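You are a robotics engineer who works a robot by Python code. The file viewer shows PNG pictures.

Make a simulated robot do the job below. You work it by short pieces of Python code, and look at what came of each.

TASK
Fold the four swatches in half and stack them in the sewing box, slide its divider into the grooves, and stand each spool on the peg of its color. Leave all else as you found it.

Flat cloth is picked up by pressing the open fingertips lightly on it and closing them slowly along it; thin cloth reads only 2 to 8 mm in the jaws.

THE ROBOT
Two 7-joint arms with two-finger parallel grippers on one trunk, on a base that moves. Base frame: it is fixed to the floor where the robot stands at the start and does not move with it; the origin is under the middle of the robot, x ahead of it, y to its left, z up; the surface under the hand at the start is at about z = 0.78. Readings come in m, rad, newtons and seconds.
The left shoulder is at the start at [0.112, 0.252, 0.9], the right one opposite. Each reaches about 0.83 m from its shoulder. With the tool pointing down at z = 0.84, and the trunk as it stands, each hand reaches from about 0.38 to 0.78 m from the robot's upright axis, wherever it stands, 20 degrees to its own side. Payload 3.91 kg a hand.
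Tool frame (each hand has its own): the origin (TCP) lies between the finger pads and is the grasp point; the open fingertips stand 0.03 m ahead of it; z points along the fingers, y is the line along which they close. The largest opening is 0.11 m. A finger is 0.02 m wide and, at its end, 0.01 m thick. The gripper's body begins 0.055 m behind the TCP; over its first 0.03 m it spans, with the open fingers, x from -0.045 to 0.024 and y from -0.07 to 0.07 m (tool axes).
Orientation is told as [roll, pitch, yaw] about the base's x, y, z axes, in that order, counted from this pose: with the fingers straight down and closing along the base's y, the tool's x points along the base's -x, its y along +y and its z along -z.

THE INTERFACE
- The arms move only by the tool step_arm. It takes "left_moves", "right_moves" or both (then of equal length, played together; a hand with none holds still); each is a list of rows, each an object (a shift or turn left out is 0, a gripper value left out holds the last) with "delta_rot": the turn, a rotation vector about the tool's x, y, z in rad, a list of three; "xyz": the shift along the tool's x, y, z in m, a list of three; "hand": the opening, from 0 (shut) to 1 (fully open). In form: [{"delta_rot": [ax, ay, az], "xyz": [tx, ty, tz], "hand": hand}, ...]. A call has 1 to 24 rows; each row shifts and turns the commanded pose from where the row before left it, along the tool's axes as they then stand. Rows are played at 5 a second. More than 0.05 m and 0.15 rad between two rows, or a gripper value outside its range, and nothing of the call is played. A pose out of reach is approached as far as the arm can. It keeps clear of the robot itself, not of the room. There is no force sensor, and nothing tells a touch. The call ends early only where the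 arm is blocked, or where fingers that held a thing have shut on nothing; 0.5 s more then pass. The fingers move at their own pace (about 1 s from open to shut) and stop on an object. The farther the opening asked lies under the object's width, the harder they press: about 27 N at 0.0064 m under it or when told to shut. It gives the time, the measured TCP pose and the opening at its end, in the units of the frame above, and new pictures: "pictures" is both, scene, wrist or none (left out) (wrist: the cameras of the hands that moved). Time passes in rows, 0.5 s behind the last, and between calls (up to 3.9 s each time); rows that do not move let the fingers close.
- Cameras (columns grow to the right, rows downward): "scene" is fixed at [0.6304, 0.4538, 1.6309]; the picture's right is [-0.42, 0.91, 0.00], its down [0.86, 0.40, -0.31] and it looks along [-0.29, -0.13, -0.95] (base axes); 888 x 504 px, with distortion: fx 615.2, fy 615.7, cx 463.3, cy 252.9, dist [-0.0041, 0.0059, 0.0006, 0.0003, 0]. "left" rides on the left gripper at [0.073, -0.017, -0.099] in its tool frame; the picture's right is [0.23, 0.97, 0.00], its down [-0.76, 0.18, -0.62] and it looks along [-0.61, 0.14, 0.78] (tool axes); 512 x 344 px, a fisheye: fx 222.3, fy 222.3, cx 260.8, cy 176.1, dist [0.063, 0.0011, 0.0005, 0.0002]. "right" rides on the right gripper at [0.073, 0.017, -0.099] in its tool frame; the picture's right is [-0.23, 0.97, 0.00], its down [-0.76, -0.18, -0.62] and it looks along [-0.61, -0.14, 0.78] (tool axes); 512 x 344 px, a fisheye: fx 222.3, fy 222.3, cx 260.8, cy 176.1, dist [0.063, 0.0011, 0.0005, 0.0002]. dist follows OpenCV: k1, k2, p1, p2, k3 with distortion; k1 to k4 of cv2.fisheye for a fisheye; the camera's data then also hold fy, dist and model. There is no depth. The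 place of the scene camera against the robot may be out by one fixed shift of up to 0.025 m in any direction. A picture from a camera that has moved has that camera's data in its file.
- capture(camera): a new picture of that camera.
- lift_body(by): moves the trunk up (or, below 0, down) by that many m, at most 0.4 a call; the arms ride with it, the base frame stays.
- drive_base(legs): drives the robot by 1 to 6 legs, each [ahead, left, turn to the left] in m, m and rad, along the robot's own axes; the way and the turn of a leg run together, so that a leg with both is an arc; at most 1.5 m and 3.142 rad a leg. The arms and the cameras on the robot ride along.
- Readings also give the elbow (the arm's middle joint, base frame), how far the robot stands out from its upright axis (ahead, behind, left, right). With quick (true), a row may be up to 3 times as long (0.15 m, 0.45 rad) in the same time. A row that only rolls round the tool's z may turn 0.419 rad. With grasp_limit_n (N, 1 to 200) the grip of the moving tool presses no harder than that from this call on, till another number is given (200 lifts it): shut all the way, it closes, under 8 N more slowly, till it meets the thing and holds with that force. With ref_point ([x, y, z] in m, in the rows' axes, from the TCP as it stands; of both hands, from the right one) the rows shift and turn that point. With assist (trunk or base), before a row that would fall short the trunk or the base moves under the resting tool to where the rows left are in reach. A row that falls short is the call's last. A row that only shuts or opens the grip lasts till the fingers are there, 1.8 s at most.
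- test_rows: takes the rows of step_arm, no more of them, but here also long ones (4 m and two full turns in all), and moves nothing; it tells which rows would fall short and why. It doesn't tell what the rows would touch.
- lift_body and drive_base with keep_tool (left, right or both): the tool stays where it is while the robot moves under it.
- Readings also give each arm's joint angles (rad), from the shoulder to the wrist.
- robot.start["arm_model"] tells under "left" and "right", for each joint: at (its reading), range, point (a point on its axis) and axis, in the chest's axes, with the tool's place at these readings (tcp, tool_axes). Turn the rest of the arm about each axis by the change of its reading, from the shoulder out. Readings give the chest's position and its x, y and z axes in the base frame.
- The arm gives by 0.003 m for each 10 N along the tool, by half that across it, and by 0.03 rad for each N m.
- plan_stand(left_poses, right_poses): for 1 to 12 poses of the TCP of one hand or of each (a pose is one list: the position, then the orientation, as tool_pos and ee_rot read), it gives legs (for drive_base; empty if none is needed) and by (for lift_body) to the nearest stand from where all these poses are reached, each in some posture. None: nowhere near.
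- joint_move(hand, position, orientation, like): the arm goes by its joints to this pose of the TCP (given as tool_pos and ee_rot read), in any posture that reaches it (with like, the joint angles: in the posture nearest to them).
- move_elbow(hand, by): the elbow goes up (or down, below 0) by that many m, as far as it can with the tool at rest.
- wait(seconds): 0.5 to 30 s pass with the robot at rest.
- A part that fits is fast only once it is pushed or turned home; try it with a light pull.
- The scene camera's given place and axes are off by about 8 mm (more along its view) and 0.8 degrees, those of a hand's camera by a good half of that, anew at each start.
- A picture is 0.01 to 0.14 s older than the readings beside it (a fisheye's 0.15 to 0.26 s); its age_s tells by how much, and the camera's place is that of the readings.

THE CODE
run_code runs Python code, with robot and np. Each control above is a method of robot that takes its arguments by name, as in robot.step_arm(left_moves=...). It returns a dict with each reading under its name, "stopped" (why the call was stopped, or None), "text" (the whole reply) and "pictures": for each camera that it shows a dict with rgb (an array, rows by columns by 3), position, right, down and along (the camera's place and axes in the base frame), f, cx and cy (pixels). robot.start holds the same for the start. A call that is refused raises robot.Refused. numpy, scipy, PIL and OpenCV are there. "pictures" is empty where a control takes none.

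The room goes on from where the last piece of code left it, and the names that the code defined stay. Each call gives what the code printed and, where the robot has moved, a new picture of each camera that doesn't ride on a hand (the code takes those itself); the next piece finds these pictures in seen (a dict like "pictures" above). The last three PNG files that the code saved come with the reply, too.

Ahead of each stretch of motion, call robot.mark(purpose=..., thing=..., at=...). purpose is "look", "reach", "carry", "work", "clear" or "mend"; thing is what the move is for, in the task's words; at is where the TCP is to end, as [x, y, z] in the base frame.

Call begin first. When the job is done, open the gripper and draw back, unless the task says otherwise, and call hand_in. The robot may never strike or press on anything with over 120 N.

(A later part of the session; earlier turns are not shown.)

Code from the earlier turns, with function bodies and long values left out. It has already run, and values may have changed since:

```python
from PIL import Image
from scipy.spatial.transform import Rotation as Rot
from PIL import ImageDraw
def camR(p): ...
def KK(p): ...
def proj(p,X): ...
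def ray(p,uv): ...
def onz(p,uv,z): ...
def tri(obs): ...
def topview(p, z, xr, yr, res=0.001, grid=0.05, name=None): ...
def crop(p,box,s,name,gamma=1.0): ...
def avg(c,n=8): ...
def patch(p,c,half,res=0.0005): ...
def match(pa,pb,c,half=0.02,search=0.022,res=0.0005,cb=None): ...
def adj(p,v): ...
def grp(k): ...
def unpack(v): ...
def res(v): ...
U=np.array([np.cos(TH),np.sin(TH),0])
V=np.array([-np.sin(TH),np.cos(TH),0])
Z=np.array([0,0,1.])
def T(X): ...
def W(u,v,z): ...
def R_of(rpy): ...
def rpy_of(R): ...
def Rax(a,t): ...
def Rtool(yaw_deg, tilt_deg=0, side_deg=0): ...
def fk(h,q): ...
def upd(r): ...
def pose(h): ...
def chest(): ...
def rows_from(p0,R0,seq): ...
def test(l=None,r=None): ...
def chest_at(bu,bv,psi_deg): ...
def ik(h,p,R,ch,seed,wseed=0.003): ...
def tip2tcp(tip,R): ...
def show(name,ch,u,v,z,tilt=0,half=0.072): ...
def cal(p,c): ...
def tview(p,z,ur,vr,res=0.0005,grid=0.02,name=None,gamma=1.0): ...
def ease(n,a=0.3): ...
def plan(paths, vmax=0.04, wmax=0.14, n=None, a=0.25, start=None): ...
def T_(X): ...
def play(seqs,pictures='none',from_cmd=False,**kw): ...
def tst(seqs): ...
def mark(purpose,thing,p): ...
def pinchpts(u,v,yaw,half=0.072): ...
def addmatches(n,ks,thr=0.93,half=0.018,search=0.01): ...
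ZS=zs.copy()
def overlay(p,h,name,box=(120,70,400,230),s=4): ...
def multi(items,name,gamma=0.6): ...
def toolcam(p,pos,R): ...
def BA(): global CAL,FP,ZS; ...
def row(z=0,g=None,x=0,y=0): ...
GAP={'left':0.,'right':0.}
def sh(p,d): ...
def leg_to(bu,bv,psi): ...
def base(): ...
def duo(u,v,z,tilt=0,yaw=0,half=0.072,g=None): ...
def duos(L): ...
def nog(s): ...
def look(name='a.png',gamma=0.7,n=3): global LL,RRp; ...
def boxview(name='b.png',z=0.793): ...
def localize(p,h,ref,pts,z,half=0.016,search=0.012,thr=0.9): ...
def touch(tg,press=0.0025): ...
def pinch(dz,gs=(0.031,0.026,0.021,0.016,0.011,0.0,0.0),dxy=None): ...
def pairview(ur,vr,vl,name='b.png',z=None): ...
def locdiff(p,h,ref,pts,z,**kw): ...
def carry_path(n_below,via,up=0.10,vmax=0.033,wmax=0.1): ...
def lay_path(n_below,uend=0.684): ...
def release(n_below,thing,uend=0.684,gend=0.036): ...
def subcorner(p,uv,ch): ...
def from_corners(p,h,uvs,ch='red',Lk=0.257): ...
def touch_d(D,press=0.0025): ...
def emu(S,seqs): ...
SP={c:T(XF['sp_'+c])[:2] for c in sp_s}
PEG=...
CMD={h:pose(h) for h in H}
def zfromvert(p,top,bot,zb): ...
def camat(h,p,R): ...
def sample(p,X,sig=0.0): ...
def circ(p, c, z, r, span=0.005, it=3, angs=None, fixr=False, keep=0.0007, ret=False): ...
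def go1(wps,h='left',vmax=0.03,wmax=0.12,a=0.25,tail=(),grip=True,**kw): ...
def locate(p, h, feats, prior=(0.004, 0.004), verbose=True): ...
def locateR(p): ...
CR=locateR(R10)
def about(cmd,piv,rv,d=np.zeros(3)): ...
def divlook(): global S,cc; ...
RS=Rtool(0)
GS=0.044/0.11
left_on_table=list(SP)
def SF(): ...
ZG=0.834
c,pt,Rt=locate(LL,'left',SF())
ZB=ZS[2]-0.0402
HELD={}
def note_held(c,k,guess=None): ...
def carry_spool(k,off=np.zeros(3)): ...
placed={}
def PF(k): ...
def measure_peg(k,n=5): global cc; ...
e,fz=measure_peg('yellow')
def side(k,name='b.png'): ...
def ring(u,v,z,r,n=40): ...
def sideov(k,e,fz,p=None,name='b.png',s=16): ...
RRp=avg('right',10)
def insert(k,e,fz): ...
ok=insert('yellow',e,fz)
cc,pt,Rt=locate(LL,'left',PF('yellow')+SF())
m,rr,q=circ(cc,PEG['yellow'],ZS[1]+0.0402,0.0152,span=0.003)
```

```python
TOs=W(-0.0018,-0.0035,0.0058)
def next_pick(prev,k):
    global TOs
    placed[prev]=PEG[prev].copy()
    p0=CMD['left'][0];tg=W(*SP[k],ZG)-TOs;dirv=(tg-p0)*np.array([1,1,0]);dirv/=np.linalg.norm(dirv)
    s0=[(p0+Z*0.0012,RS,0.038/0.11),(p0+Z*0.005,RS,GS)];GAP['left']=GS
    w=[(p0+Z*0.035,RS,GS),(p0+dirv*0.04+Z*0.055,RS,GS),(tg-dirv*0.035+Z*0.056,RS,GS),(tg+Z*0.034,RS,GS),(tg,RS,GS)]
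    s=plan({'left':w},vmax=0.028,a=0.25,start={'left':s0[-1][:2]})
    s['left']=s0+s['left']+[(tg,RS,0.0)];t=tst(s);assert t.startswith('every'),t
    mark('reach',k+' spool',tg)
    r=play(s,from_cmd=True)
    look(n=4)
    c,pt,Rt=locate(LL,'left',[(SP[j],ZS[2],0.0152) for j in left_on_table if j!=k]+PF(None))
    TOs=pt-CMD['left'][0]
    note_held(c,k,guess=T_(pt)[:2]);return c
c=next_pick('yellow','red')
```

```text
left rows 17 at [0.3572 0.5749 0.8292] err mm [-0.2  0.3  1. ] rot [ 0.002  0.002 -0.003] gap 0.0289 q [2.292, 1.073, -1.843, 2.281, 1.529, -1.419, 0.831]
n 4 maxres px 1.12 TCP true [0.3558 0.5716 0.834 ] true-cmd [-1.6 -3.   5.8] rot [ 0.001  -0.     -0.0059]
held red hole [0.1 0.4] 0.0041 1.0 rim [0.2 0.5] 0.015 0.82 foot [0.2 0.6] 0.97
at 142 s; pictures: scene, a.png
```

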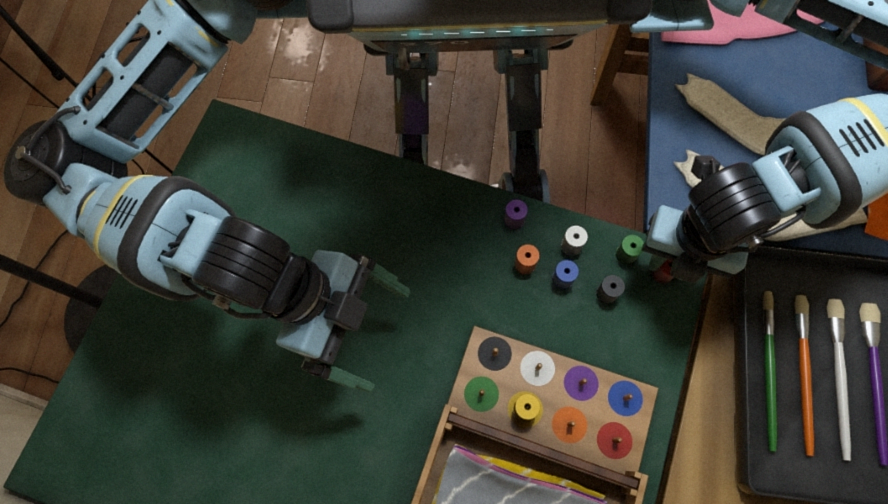

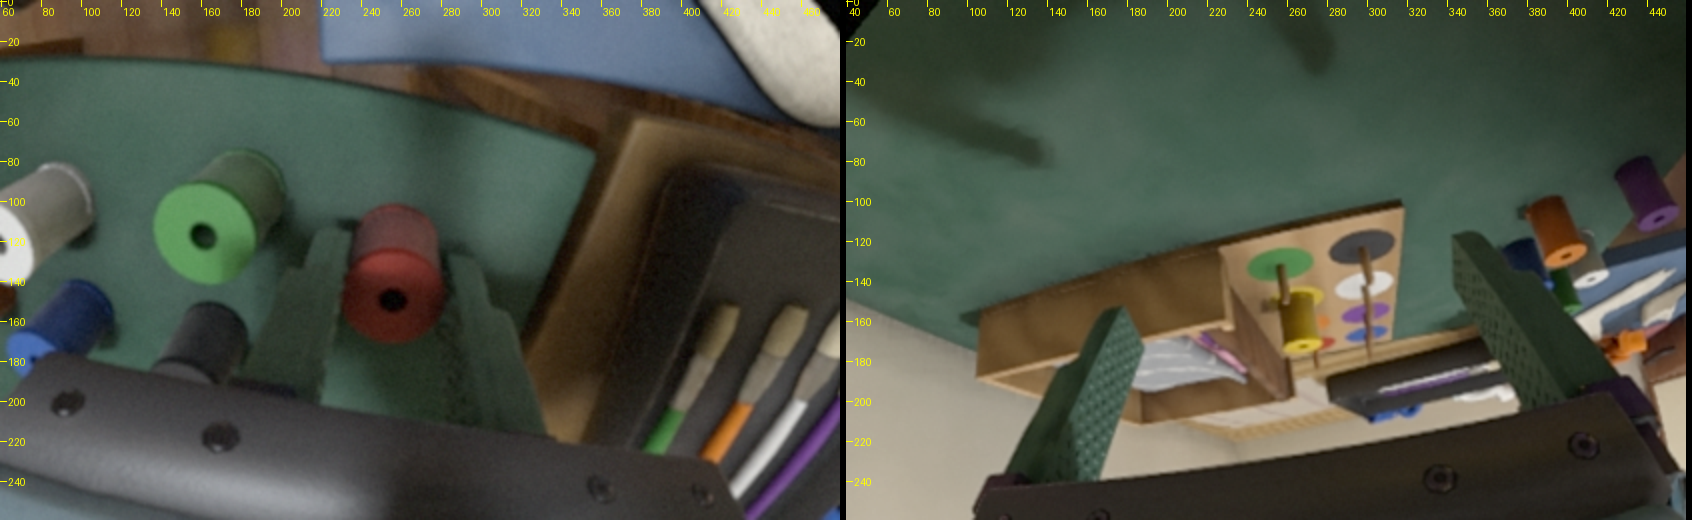

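```python
def place(k,off=W(0.0007,-0.0008,0)):
    r=carry_spool(k,off)
    e,fz=measure_peg(k)
    if np.abs(e).max()>0.004 or not(0.819<fz<0.8245): print('not inserted');side(k);return False
    ok=insert(k,e,fz)
    look(n=3);cc,pt,Rt=locate(LL,'left',PF(k)+SF())
    top=cc['position']+camR(cc)@HELD['top']
    m,rr,q=circ(cc,PEG[k],ZS[1]+0.0402,0.0152,span=0.003);print('seated',ok,'top',((m-PEG[k])*1000).round(1),round(rr,4),round(q,2),'top z',top[2].round(4))
    return ok
ok=place('red')
```

```text
left rows 13 at [0.5998 0.5655 0.8676] err mm [ 0.6 -0.3  0.4] rot [ 0.004  0.    -0.003] gap 0.0289 q [2.244, 0.436, -1.733, 1.267, 1.691, -1.487, 0.449]
n 7 maxres px 0.55 TCP true [0.5975 0.5621 0.8735] true-cmd [-1.7 -3.7  6.3] rot [-0.0002 -0.0007 -0.0049]
slip mm [0.1 0. ] own disc [-0.  -0.1] 1.0 foot-peg mm [ 0.6 -1.6] foot z 0.822 top-foot [-0.  0.]
left rows 5 at [0.5986 0.5675 0.8561] err mm [-0.   0.1  0.4] rot [ 0.004  0.002 -0.003] gap 0.0289 q [2.225, 0.443, -1.735, 1.272, 1.677, -1.471, 0.449]
left rows 4 at [0.5984 0.5674 0.8365] err mm [-0.2 -0.   2.4] rot [ 0.004  0.    -0.003] gap 0.0289 q [2.192, 0.442, -1.74, 1.269, 1.655, -1.445, 0.449]
n 6 maxres px 0.71 TCP true [0.5966 0.5642 0.8411] true-cmd [-2.  -3.2  7. ] rot [ 0.001  -0.0004 -0.0036]
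seated True top [-0.5  0.6] 0.015 0.75 top z 0.8298
at 148 s; pictures: scene, a.png
```

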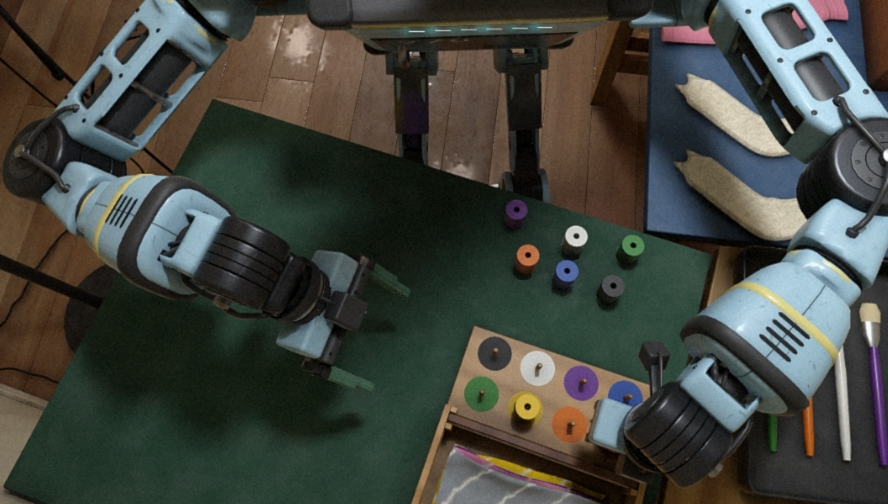

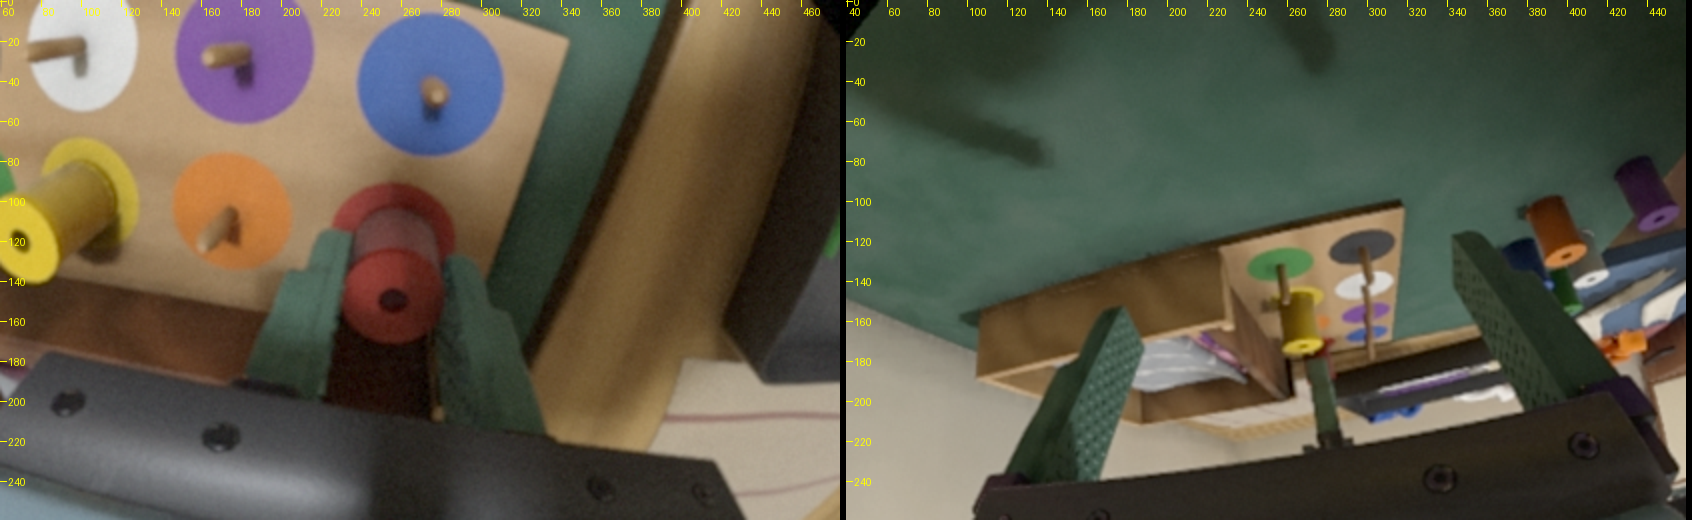

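```python
c=next_pick('red','green')
```

```text
left rows 16 at [0.3474 0.5194 0.8294] err mm [-0.1  0.1  1.2] rot [ 0.002  0.    -0.003] gap 0.0289 q [2.267, 0.951, -1.82, 2.375, 1.51, -1.417, 1.051]
n 2 maxres px 0.16 TCP true [0.3454 0.5171 0.8344] true-cmd [-2.1 -2.2  6.2] rot [ 0.0024 -0.0013 -0.0042]
held green hole [-0.1  0.7] 0.0042 1.0 rim [-0.1  1.1] 0.0151 0.67 foot [-0.2  0.6] 0.76
at 152 s; pictures: scene, a.png
```

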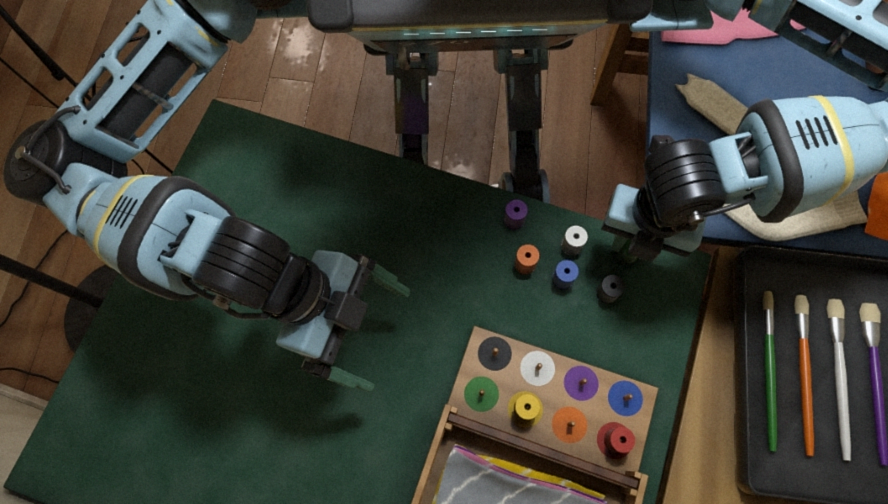

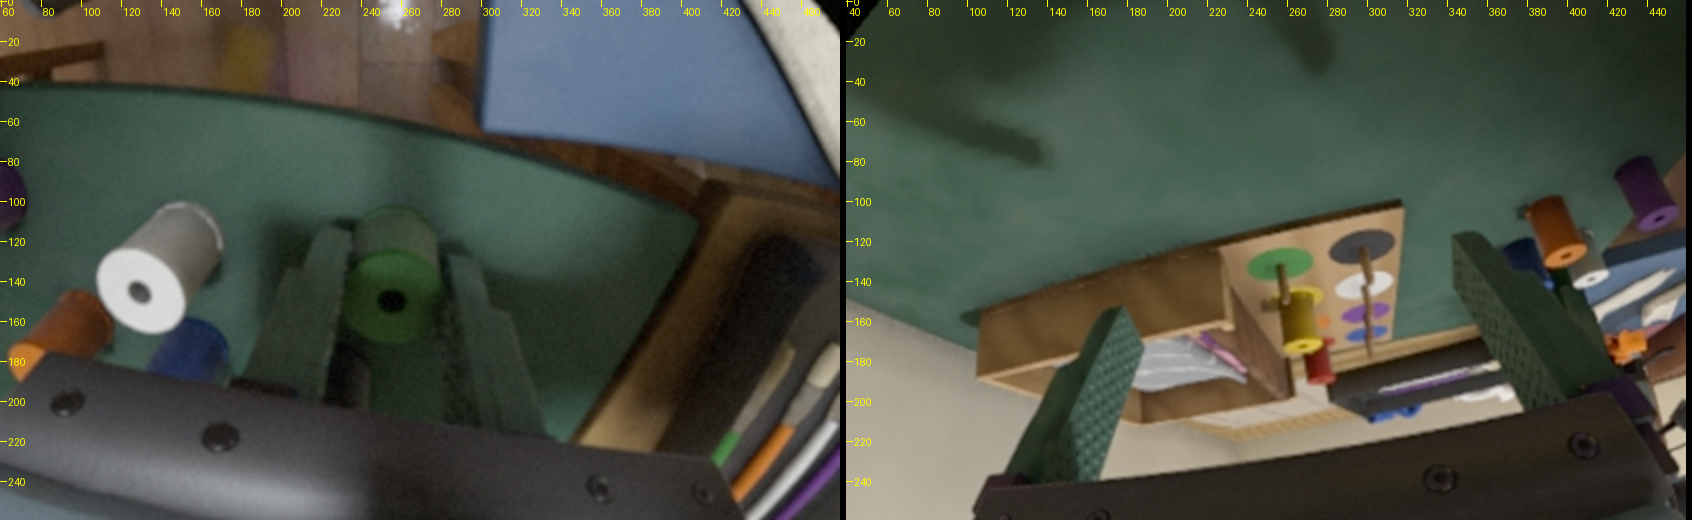

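```python
ok=place('green',W(0.0005,-0.0005,0))
```

```text
left rows 15 at [0.6002 0.3859 0.8678] err mm [ 0.9 -0.   0.6] rot [ 0.004 -0.002 -0.003] gap 0.0289 q [2.267, 0.129, -1.724, 1.316, 1.717, -1.47, 0.801]
n 7 maxres px 0.9 TCP true [0.5969 0.3852 0.8751] true-cmd [-2.5 -0.8  7.9] rot [-0.0021 -0.0047 -0.0053]
slip mm [0.1 0.1] own disc [ 0.1 -0. ] 1.0 foot-peg mm [0.3 0.6] foot z 0.8233 top-foot [-0.1  0.2]
left rows 5 at [0.5993 0.3854 0.8562] err mm [0.3 0.1 0.5] rot [ 0.004 -0.002 -0.003] gap 0.0289 q [2.248, 0.129, -1.731, 1.319, 1.702, -1.456, 0.805]
left rows 4 at [0.5988 0.3855 0.837 ] err mm [-0.1  0.2  4.2] rot [ 0.004 -0.003 -0.003] gap 0.0289 q [2.215, 0.127, -1.744, 1.318, 1.674, -1.429, 0.806]
n 7 maxres px 1.07 TCP true [0.5962 0.3837 0.8417] true-cmd [-2.7 -1.6  8.9] rot [-0.0022 -0.0071 -0.006 ]
seated False top [-0.3 -0.4] 0.015 0.93 top z 0.8301
at 157 s; pictures: scene, a.png
```

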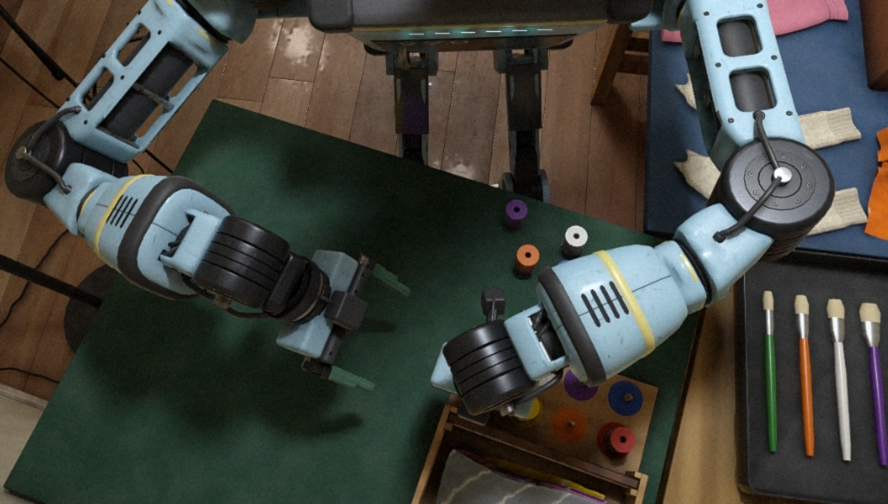

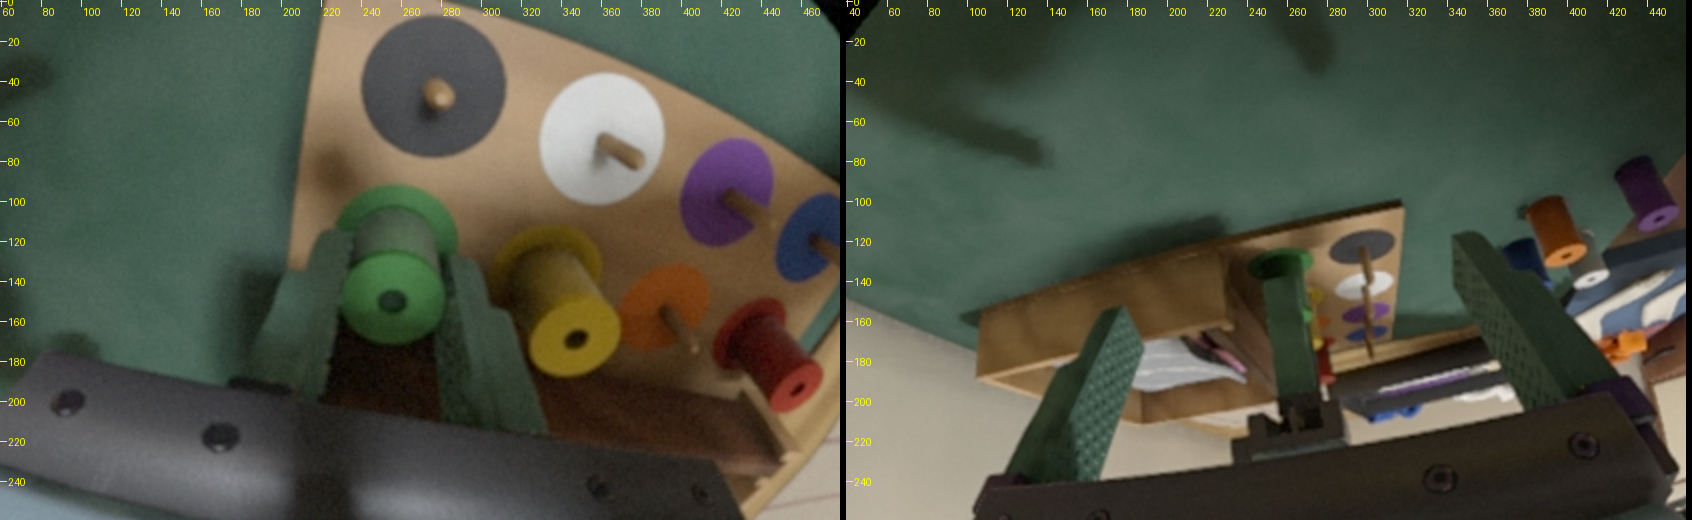

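```python
def insert(k,e,fz):
    p0=CMD['left'][0]-W(*e,0);tot=p0[2]-(HELD['cmd'][2]+0.0072);mark('work',k+' spool',p0-Z*tot)
    r=play({'left':[(p0-Z*d,RS,None) for d in(0.0008,0.003,0.006,0.009,0.012)]},from_cmd=True)
    give=T_(pose('left')[0]-CMD['left'][0])
    if give[2]>0.002 or r['stopped']: print('GIVE',give);return False
    r=play({'left':[(p0-Z*d,RS,None) for d in(0.019,0.026,tot-0.002,tot)]},from_cmd=True)
    give=T_(pose('left')[0]-CMD['left'][0])
    return give[2]<0.004 and not r['stopped']
def refresh_placed():
    S=cal(avg('scene',4),'scene')
    for j in placed:
        m,rr,q=circ(S,PEG[j],ZS[1]+0.0402,0.0039,span=0.003)
        if q>0.85 and abs(rr-0.0039)<0.0006 and np.abs(m-PEG[j]).max()<0.002: placed[j]=m
        print(j,((m-PEG[j])*1000).round(1),round(q,2),end='; ')
    print()
TOs=W(-0.0021,-0.0012,0.0058)
c=next_pick('green','orange');refresh_placed()
```

```text
left rows 14 at [0.4075 0.3869 0.8283] err mm [-0.5  0.3  0.1] rot [ 0.002 -0.002 -0.003] gap 0.0283 q [2.279, 0.438, -1.806, 2.162, 1.569, -1.356, 1.34]
n 4 maxres px 0.71 TCP true [0.4053 0.3858 0.8331] true-cmd [-2.7 -0.8  4.9] rot [ 0.002  -0.0036 -0.0049]
held orange hole [0.1 0.3] 0.004 1.0 rim [0.1 0.3] 0.0149 0.95 foot [0.7 0.8] 1.0
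yellow [ 0.1 -0.8] 1.0; red [-0.4  0.8] 0.95; green [-0.1 -0.4] 1.0;
at 161 s; pictures: scene, a.png
```

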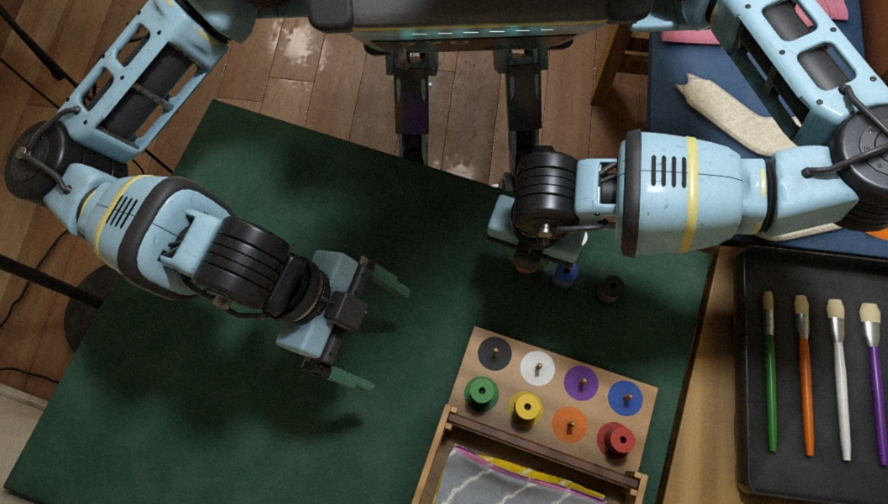

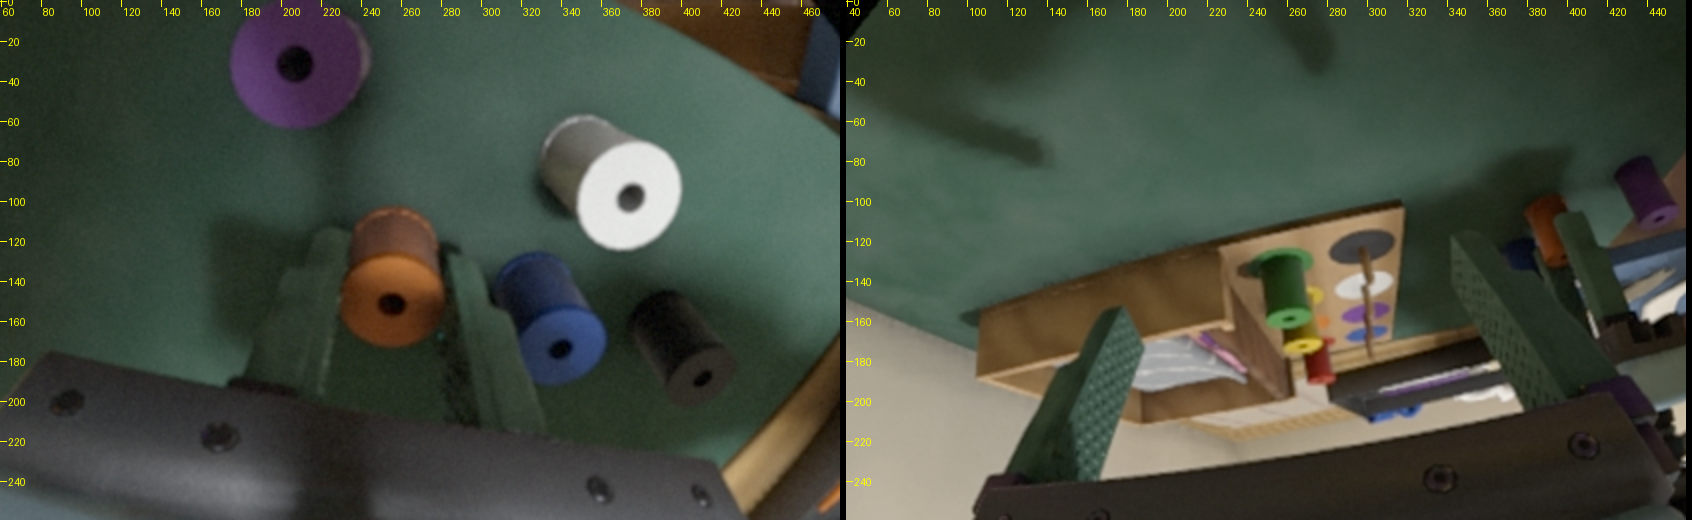

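```python
ok=place('orange',W(-0.0004,0.0019,0))
```

```text
left rows 13 at [0.5988 0.5065 0.8676] err mm [ 0.3 -0.   0.4] rot [ 0.002 -0.002 -0.003] gap 0.0283 q [2.257, 0.361, -1.723, 1.333, 1.695, -1.485, 0.588]
n 7 maxres px 0.57 TCP true [0.5958 0.5036 0.8728] true-cmd [-2.7 -2.9  5.6] rot [ 0.0012 -0.0051 -0.0055]
slip mm [0.  0.1] own disc [-0.1 -0.1] 1.0 foot-peg mm [-0.3 -0.3] foot z 0.8224 top-foot [-0.1  0. ]
left rows 5 at [0.5993 0.5069 0.8561] err mm [0.4 0.1 0.9] rot [ 0.002 -0.002 -0.003] gap 0.0283 q [2.244, 0.358, -1.749, 1.328, 1.693, -1.456, 0.585]
left rows 4 at [0.599  0.5072 0.8359] err mm [0.1 0.4 0.5] rot [ 0.004 -0.002 -0.003] gap 0.0283 q [2.211, 0.356, -1.756, 1.326, 1.667, -1.429, 0.586]
n 7 maxres px 0.64 TCP true [0.5966 0.5043 0.8413] true-cmd [-2.2 -2.5  5.9] rot [-0.     -0.0057 -0.0049]
seated True top [1.  0.7] 0.0151 0.93 top z 0.8311
at 166 s; pictures: scene, a.png
```

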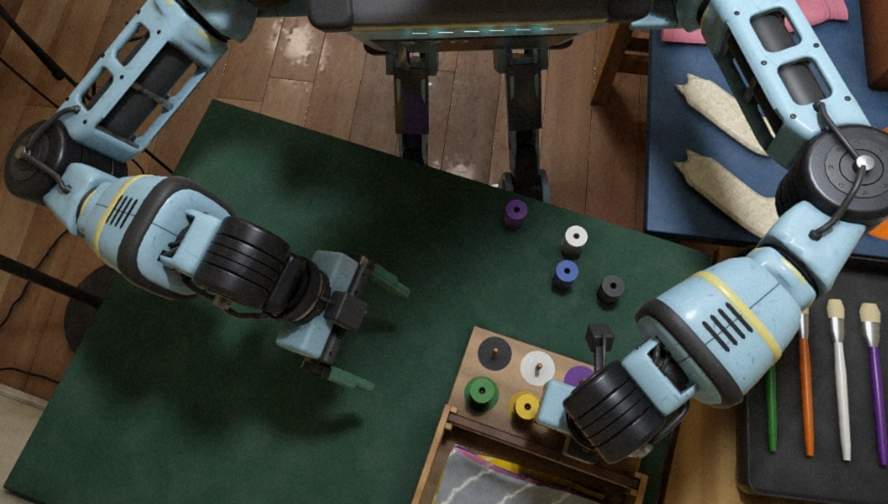

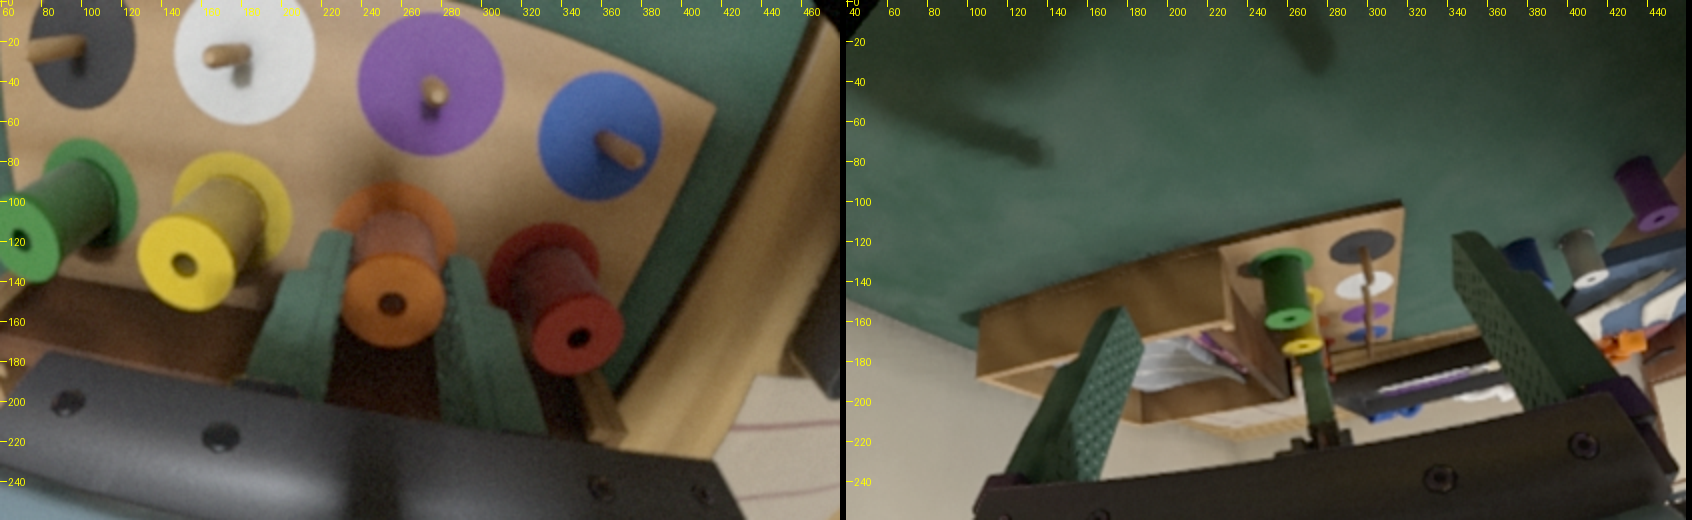

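```python
TOs=W(-0.0021,-0.0024,0.0056)
c=next_pick('orange','black');refresh_placed()
```

```text
left rows 14 at [0.4117 0.5078 0.8294] err mm [-0.3  0.4  1. ] rot [ 0.002  0.    -0.003] gap 0.0289 q [2.281, 0.784, -1.819, 2.157, 1.564, -1.391, 0.991]
n 2 maxres px 0.46 TCP true [0.4098 0.5053 0.8343] true-cmd [-2.2 -2.1  5.9] rot [ 0.0009 -0.0026 -0.0041]
held black hole [0.1 0.2] 0.0044 1.0 rim [-0.8 -0. ] 0.0157 0.63 foot [0.1 0.4] 1.0
yellow [ 0.1 -0.8] 1.0; red [-0.4  0.8] 1.0; green [-0.1 -0.5] 1.0; orange [0.4 0.6] 1.0;
at 170 s; pictures: scene, a.png
```

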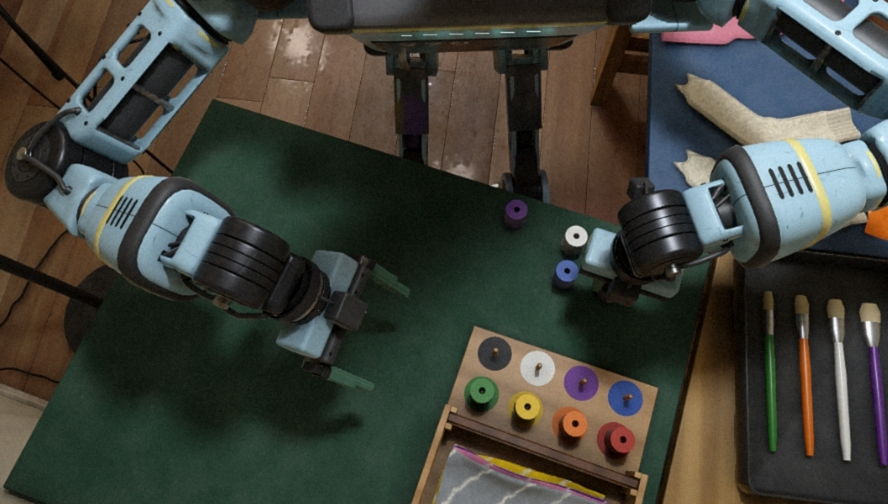

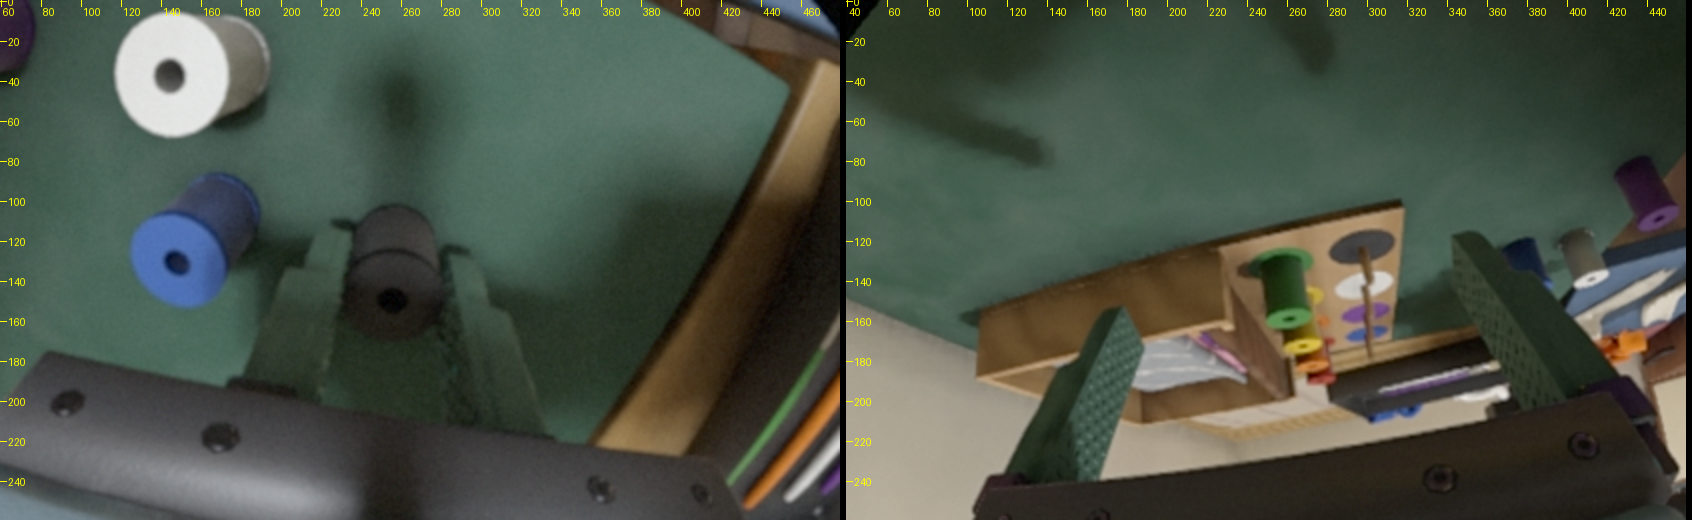

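```python
def measure_peg(k,n=5):
    global cc
    look(n=n);cc,pt,Rt=locate(LL,'left',PF(k)+SF())
    Rc_=camR(cc);top=cc['position']+Rc_@HELD['top'];foot=cc['position']+Rc_@HELD['foot']
    m,rr,q=circ(cc,T_(top)[:2],top[2],0.0039,span=0.003)
    md,rd,qd=circ(cc,PEG[k],ZS[1],0.0227,span=0.002,angs=np.arange(110,251,5),fixr=True)
    e=T_(foot)[:2]-PEG[k]
    print('slip mm',((m-T_(top)[:2])*1000).round(1),'own disc',((md-PEG[k])*1000).round(1),round(qd,2),'foot-peg mm',(e*1000).round(1),'foot z',foot[2].round(4),'top-foot',((T_(top-foot)[:2])*1000).round(1))
    if qd>0.8: e=e-(md-PEG[k])
    if qd<=0.8 or np.abs(md-PEG[k]).max()>0.0012 or np.abs(m-T_(top)[:2]).max()>0.0012: e=e*np.nan
    return e,foot[2]
def place(k,off):
    r=carry_spool(k,off)
    e,fz=measure_peg(k)
    if not(np.abs(e).max()<0.004) or not(0.819<fz<0.825): print('not inserted');side(k);return False
    ok=insert(k,e,fz)
    look(n=3);cc,pt,Rt=locate(LL,'left',PF(k)+SF())
    top=cc['position']+camR(cc)@HELD['top']
    m,rr,q=circ(cc,PEG[k],ZS[1]+0.0402,0.0152,span=0.003);print('seated',ok,'top',((m-PEG[k])*1000).round(1),round(rr,4),round(q,2),'top z',top[2].round(4))
    return ok
ok=place('black',W(0.0002,-0.001,0))
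```

```text
left rows 10 at [0.5439 0.3854 0.8675] err mm [0.3 0.2 0.1] rot [ 0.002 -0.002 -0.003] gap 0.0289 q [2.293, 0.25, -1.726, 1.609, 1.705, -1.447, 0.969]
n 4 maxres px 0.72 TCP true [0.5411 0.384  0.8735] true-cmd [-2.4 -1.2  6.1] rot [ 0.0002 -0.0038 -0.0031]
slip mm [ 0.1 -0. ] own disc [ 0.3 -0.2] 1.0 foot-peg mm [ 0.  -0.1] foot z 0.8218 top-foot [-0.  0.]
left rows 5 at [0.5436 0.3849 0.8557] err mm [-0.3 -0.1  0.3] rot [ 0.002 -0.002 -0.003] gap 0.0289 q [2.272, 0.248, -1.737, 1.607, 1.686, -1.433, 0.972]
left rows 4 at [0.5438 0.3848 0.8374] err mm [-0.  -0.2  1.8] rot [ 0.002 -0.002 -0.003] gap 0.0289 q [2.257, 0.241, -1.77, 1.606, 1.669, -1.396, 0.974]
n 3 maxres px 0.33 TCP true [0.5415 0.3835 0.8414] true-cmd [-2.3 -1.5  5.8] rot [ 0.0033 -0.004  -0.0033]
seated True top [-0.8  0.1] 0.0159 0.63 top z 0.8299
at 174 s; pictures: scene, a.png
```

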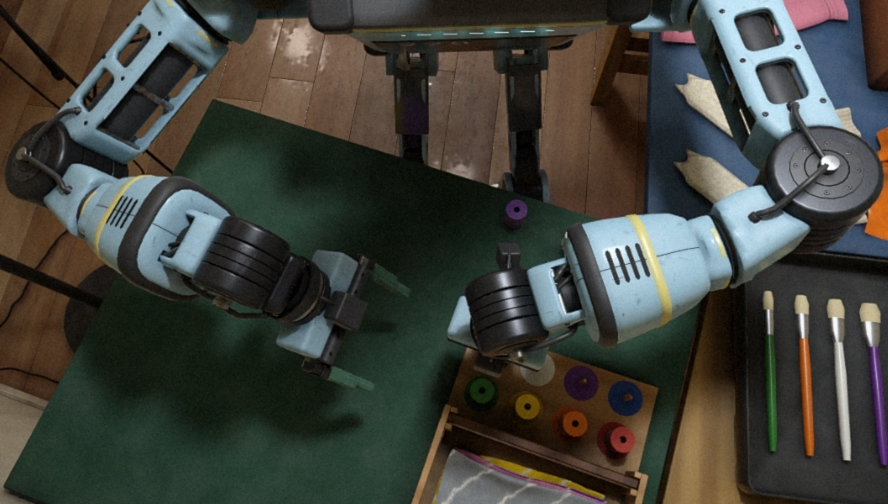

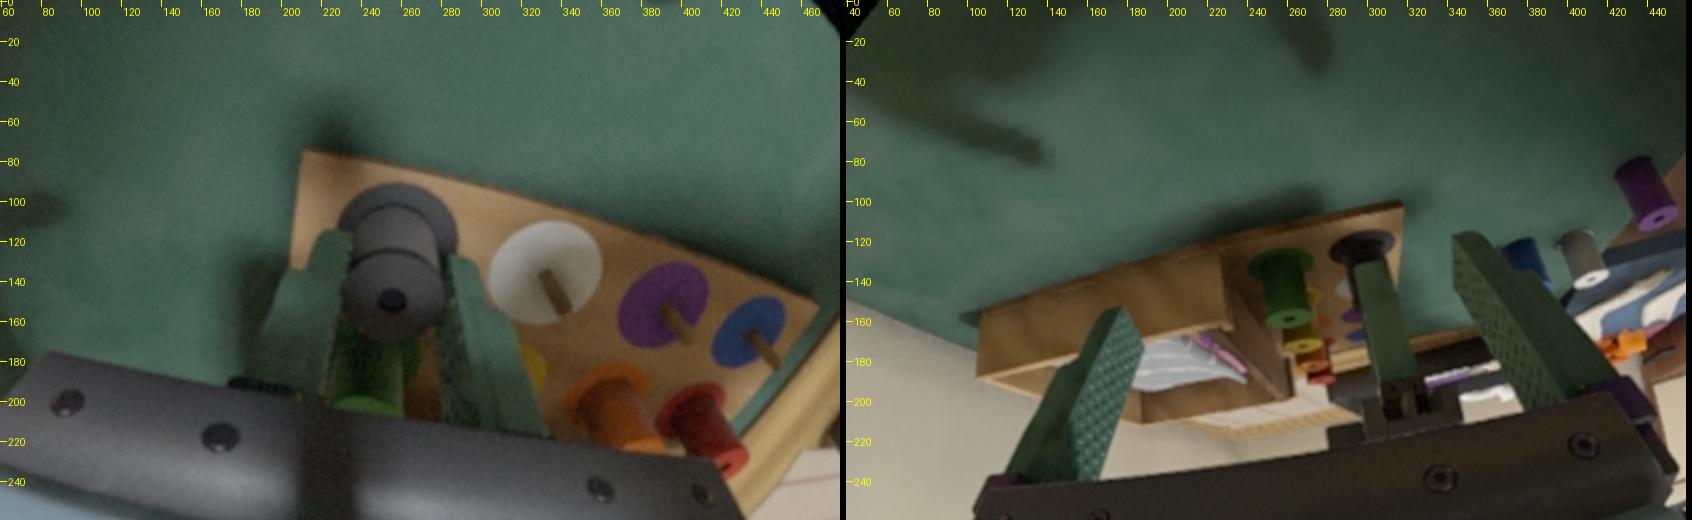

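```python
TOs=W(-0.0024,-0.0015,0.0056)
c=next_pick('black','blue');refresh_placed()
```

```text
left rows 12 at [0.4123 0.4436 0.8292] err mm [-0.1  0.7  0.8] rot [ 0.     0.    -0.003] gap 0.0289 q [2.283, 0.604, -1.817, 2.169, 1.567, -1.37, 1.182]
n 2 maxres px 0.34 TCP true [0.41   0.4417 0.8343] true-cmd [-2.4 -1.2  5.9] rot [ 0.0017 -0.0027 -0.005 ]
held blue hole [0.3 0.2] 0.0042 1.0 rim [0.3 0.4] 0.015 0.88 foot [0.1 0.6] 0.76
yellow [ 0.1 -0.8] 1.0; red [-0.5  0.8] 0.97; green [-0.2 -0.4] 1.0; orange [0.4 0.5] 1.0; black [ 0.3 -0.6] 0.95;
at 178 s; pictures: scene, a.png
```

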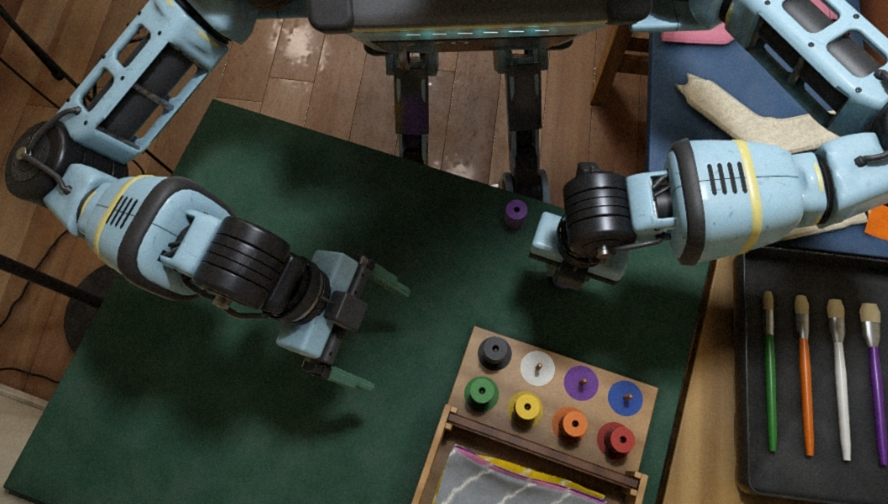

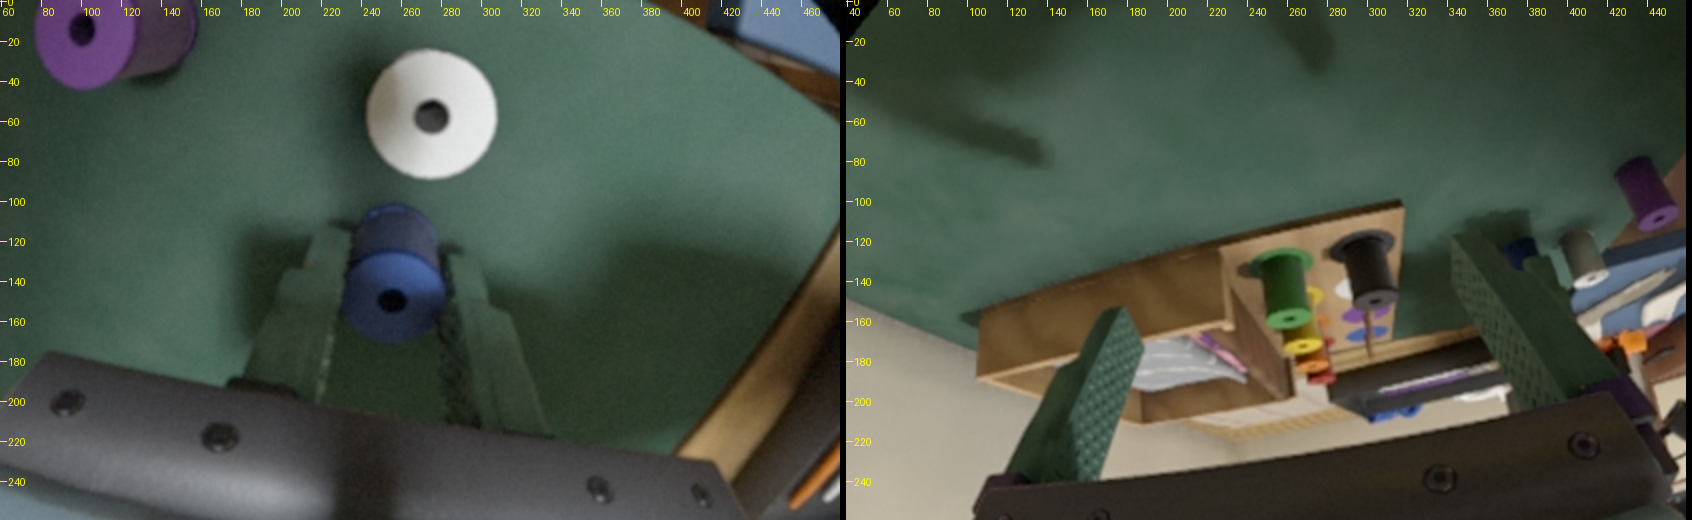

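```python
ok=place('blue',W(-0.0004,0.0021,0))
```

```text
left rows 10 at [0.5426 0.5674 0.8685] err mm [-0.1  0.6  1.1] rot [ 0.002  0.    -0.003] gap 0.0289 q [2.292, 0.604, -1.756, 1.571, 1.689, -1.47, 0.579]
n 7 maxres px 0.96 TCP true [0.5402 0.564  0.8734] true-cmd [-2.5 -2.8  6. ] rot [ 0.0004 -0.0017 -0.0031]
slip mm [-0.   0.2] own disc [-0.1 -0.1] 1.0 foot-peg mm [-0.5  0.4] foot z 0.8217 top-foot [0.  0.1]
left rows 5 at [0.5433 0.5665 0.8563] err mm [0.2 0.2 0.9] rot [ 0.002  0.    -0.003] gap 0.0289 q [2.269, 0.6, -1.761, 1.569, 1.67, -1.452, 0.583]
left rows 4 at [0.5432 0.5667 0.8365] err mm [0.1 0.3 0.9] rot [ 0.002  0.    -0.003] gap 0.0289 q [2.236, 0.599, -1.768, 1.567, 1.642, -1.424, 0.585]
n 5 maxres px 0.81 TCP true [0.5407 0.5636 0.8435] true-cmd [-2.4 -2.7  7.9] rot [ 0.0007 -0.0019 -0.0022]
seated True top [1.  0.3] 0.0153 0.93 top z 0.8319
at 182 s; pictures: scene, a.png
```

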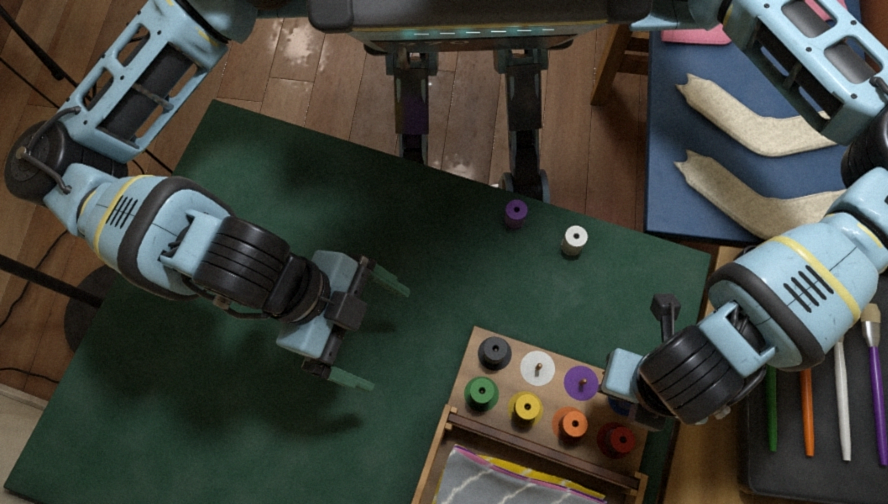

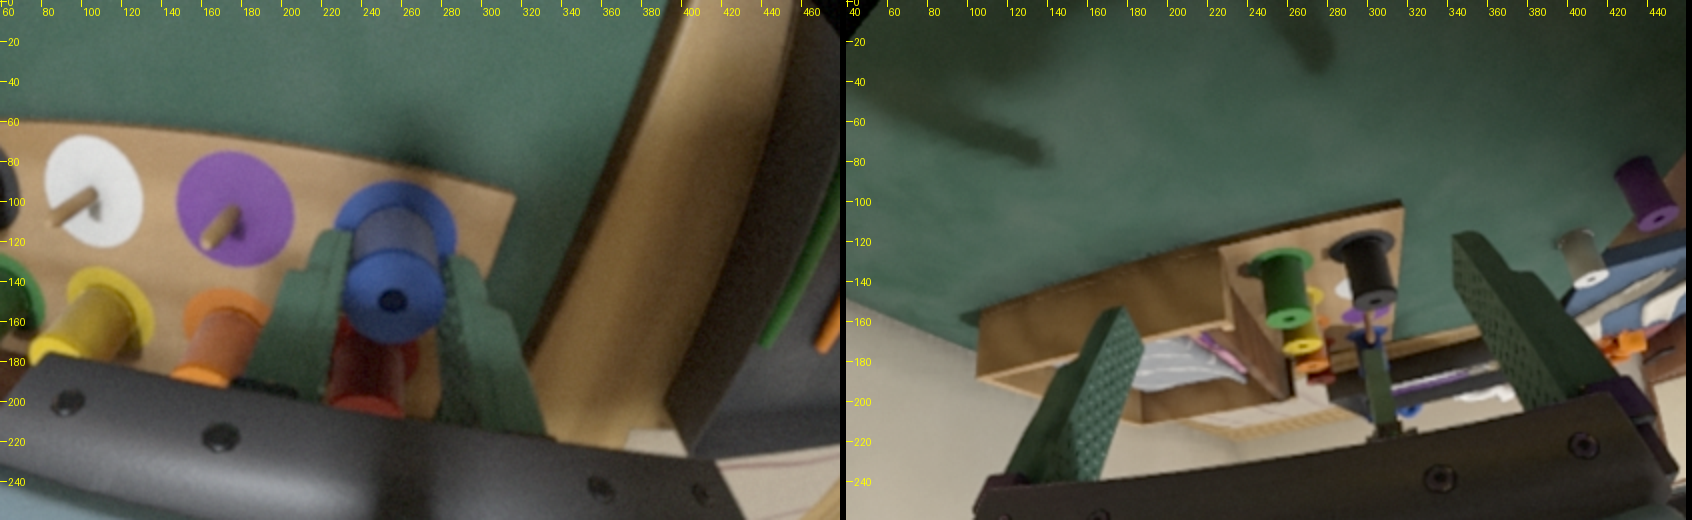

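```python
def next_pick(prev,k):
    placed[prev]=PEG[prev].copy()
    p0=CMD['left'][0];tg=W(*SP[k],ZG)-TOs;dirv=(tg-p0)*np.array([1,1,0]);dirv/=np.linalg.norm(dirv)
    s0=[(p0+Z*0.0008,RS,0.038/0.11),(p0+Z*0.005,RS,GS)];GAP['left']=GS
    w=[(p0+Z*0.035,RS,GS),(p0+dirv*0.04+Z*0.055,RS,GS),(tg-dirv*0.035+Z*0.056,RS,GS),(tg+Z*0.034,RS,GS),(tg,RS,GS)]
    s=plan({'left':w},vmax=0.028,a=0.25,start={'left':s0[-1][:2]})
    s['left']=s0+s['left']+[(tg,RS,0.0)];t=tst(s);assert t.startswith('every'),t
    mark('reach',k+' spool',tg)
    r=play(s,from_cmd=True)
    look(n=4)
    c=dict(LL);c.update({a:b for a,b in camat('left',CMD['left'][0]+TOs,Rot.from_rotvec(W(0.0017,-0.0028,-0.0046)).as_matrix()@RS).items() if a in('position','right','down','along')})
    for j in left_on_table:
        if j!=k: m,rr,q=circ(c,SP[j],ZS[2],0.0152,span=0.004);print('ref',j,((m-SP[j])*1000).round(1),round(rr,4),round(q,2))
    note_held(c,k);return c
TOs=W(-0.0023,-0.001,0.0059)
c=next_pick('blue','white');refresh_placed()
```

```text
left rows 15 at [0.3603 0.4412 0.8289] err mm [-0.5  0.5  0.8] rot [ 0.002  0.    -0.003] gap 0.0289 q [2.279, 0.67, -1.819, 2.356, 1.527, -1.382, 1.307]
ref purple [ 0.5 -0.3] 0.0151 1.0
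held white hole [ 0.6 -0.1] 0.004 1.0 rim [ 0.5 -0. ] 0.0152 0.88 foot [0.5 0. ] 0.86
yellow [ 0.1 -0.8] 1.0; red [-0.4  0.8] 0.95; green [-0.2 -0.4] 1.0; orange [0.4 0.6] 1.0; black [ 0.3 -0.7] 0.93; blue [ 0.1 -0.2] 0.93;
at 187 s; pictures: scene, a.png
```

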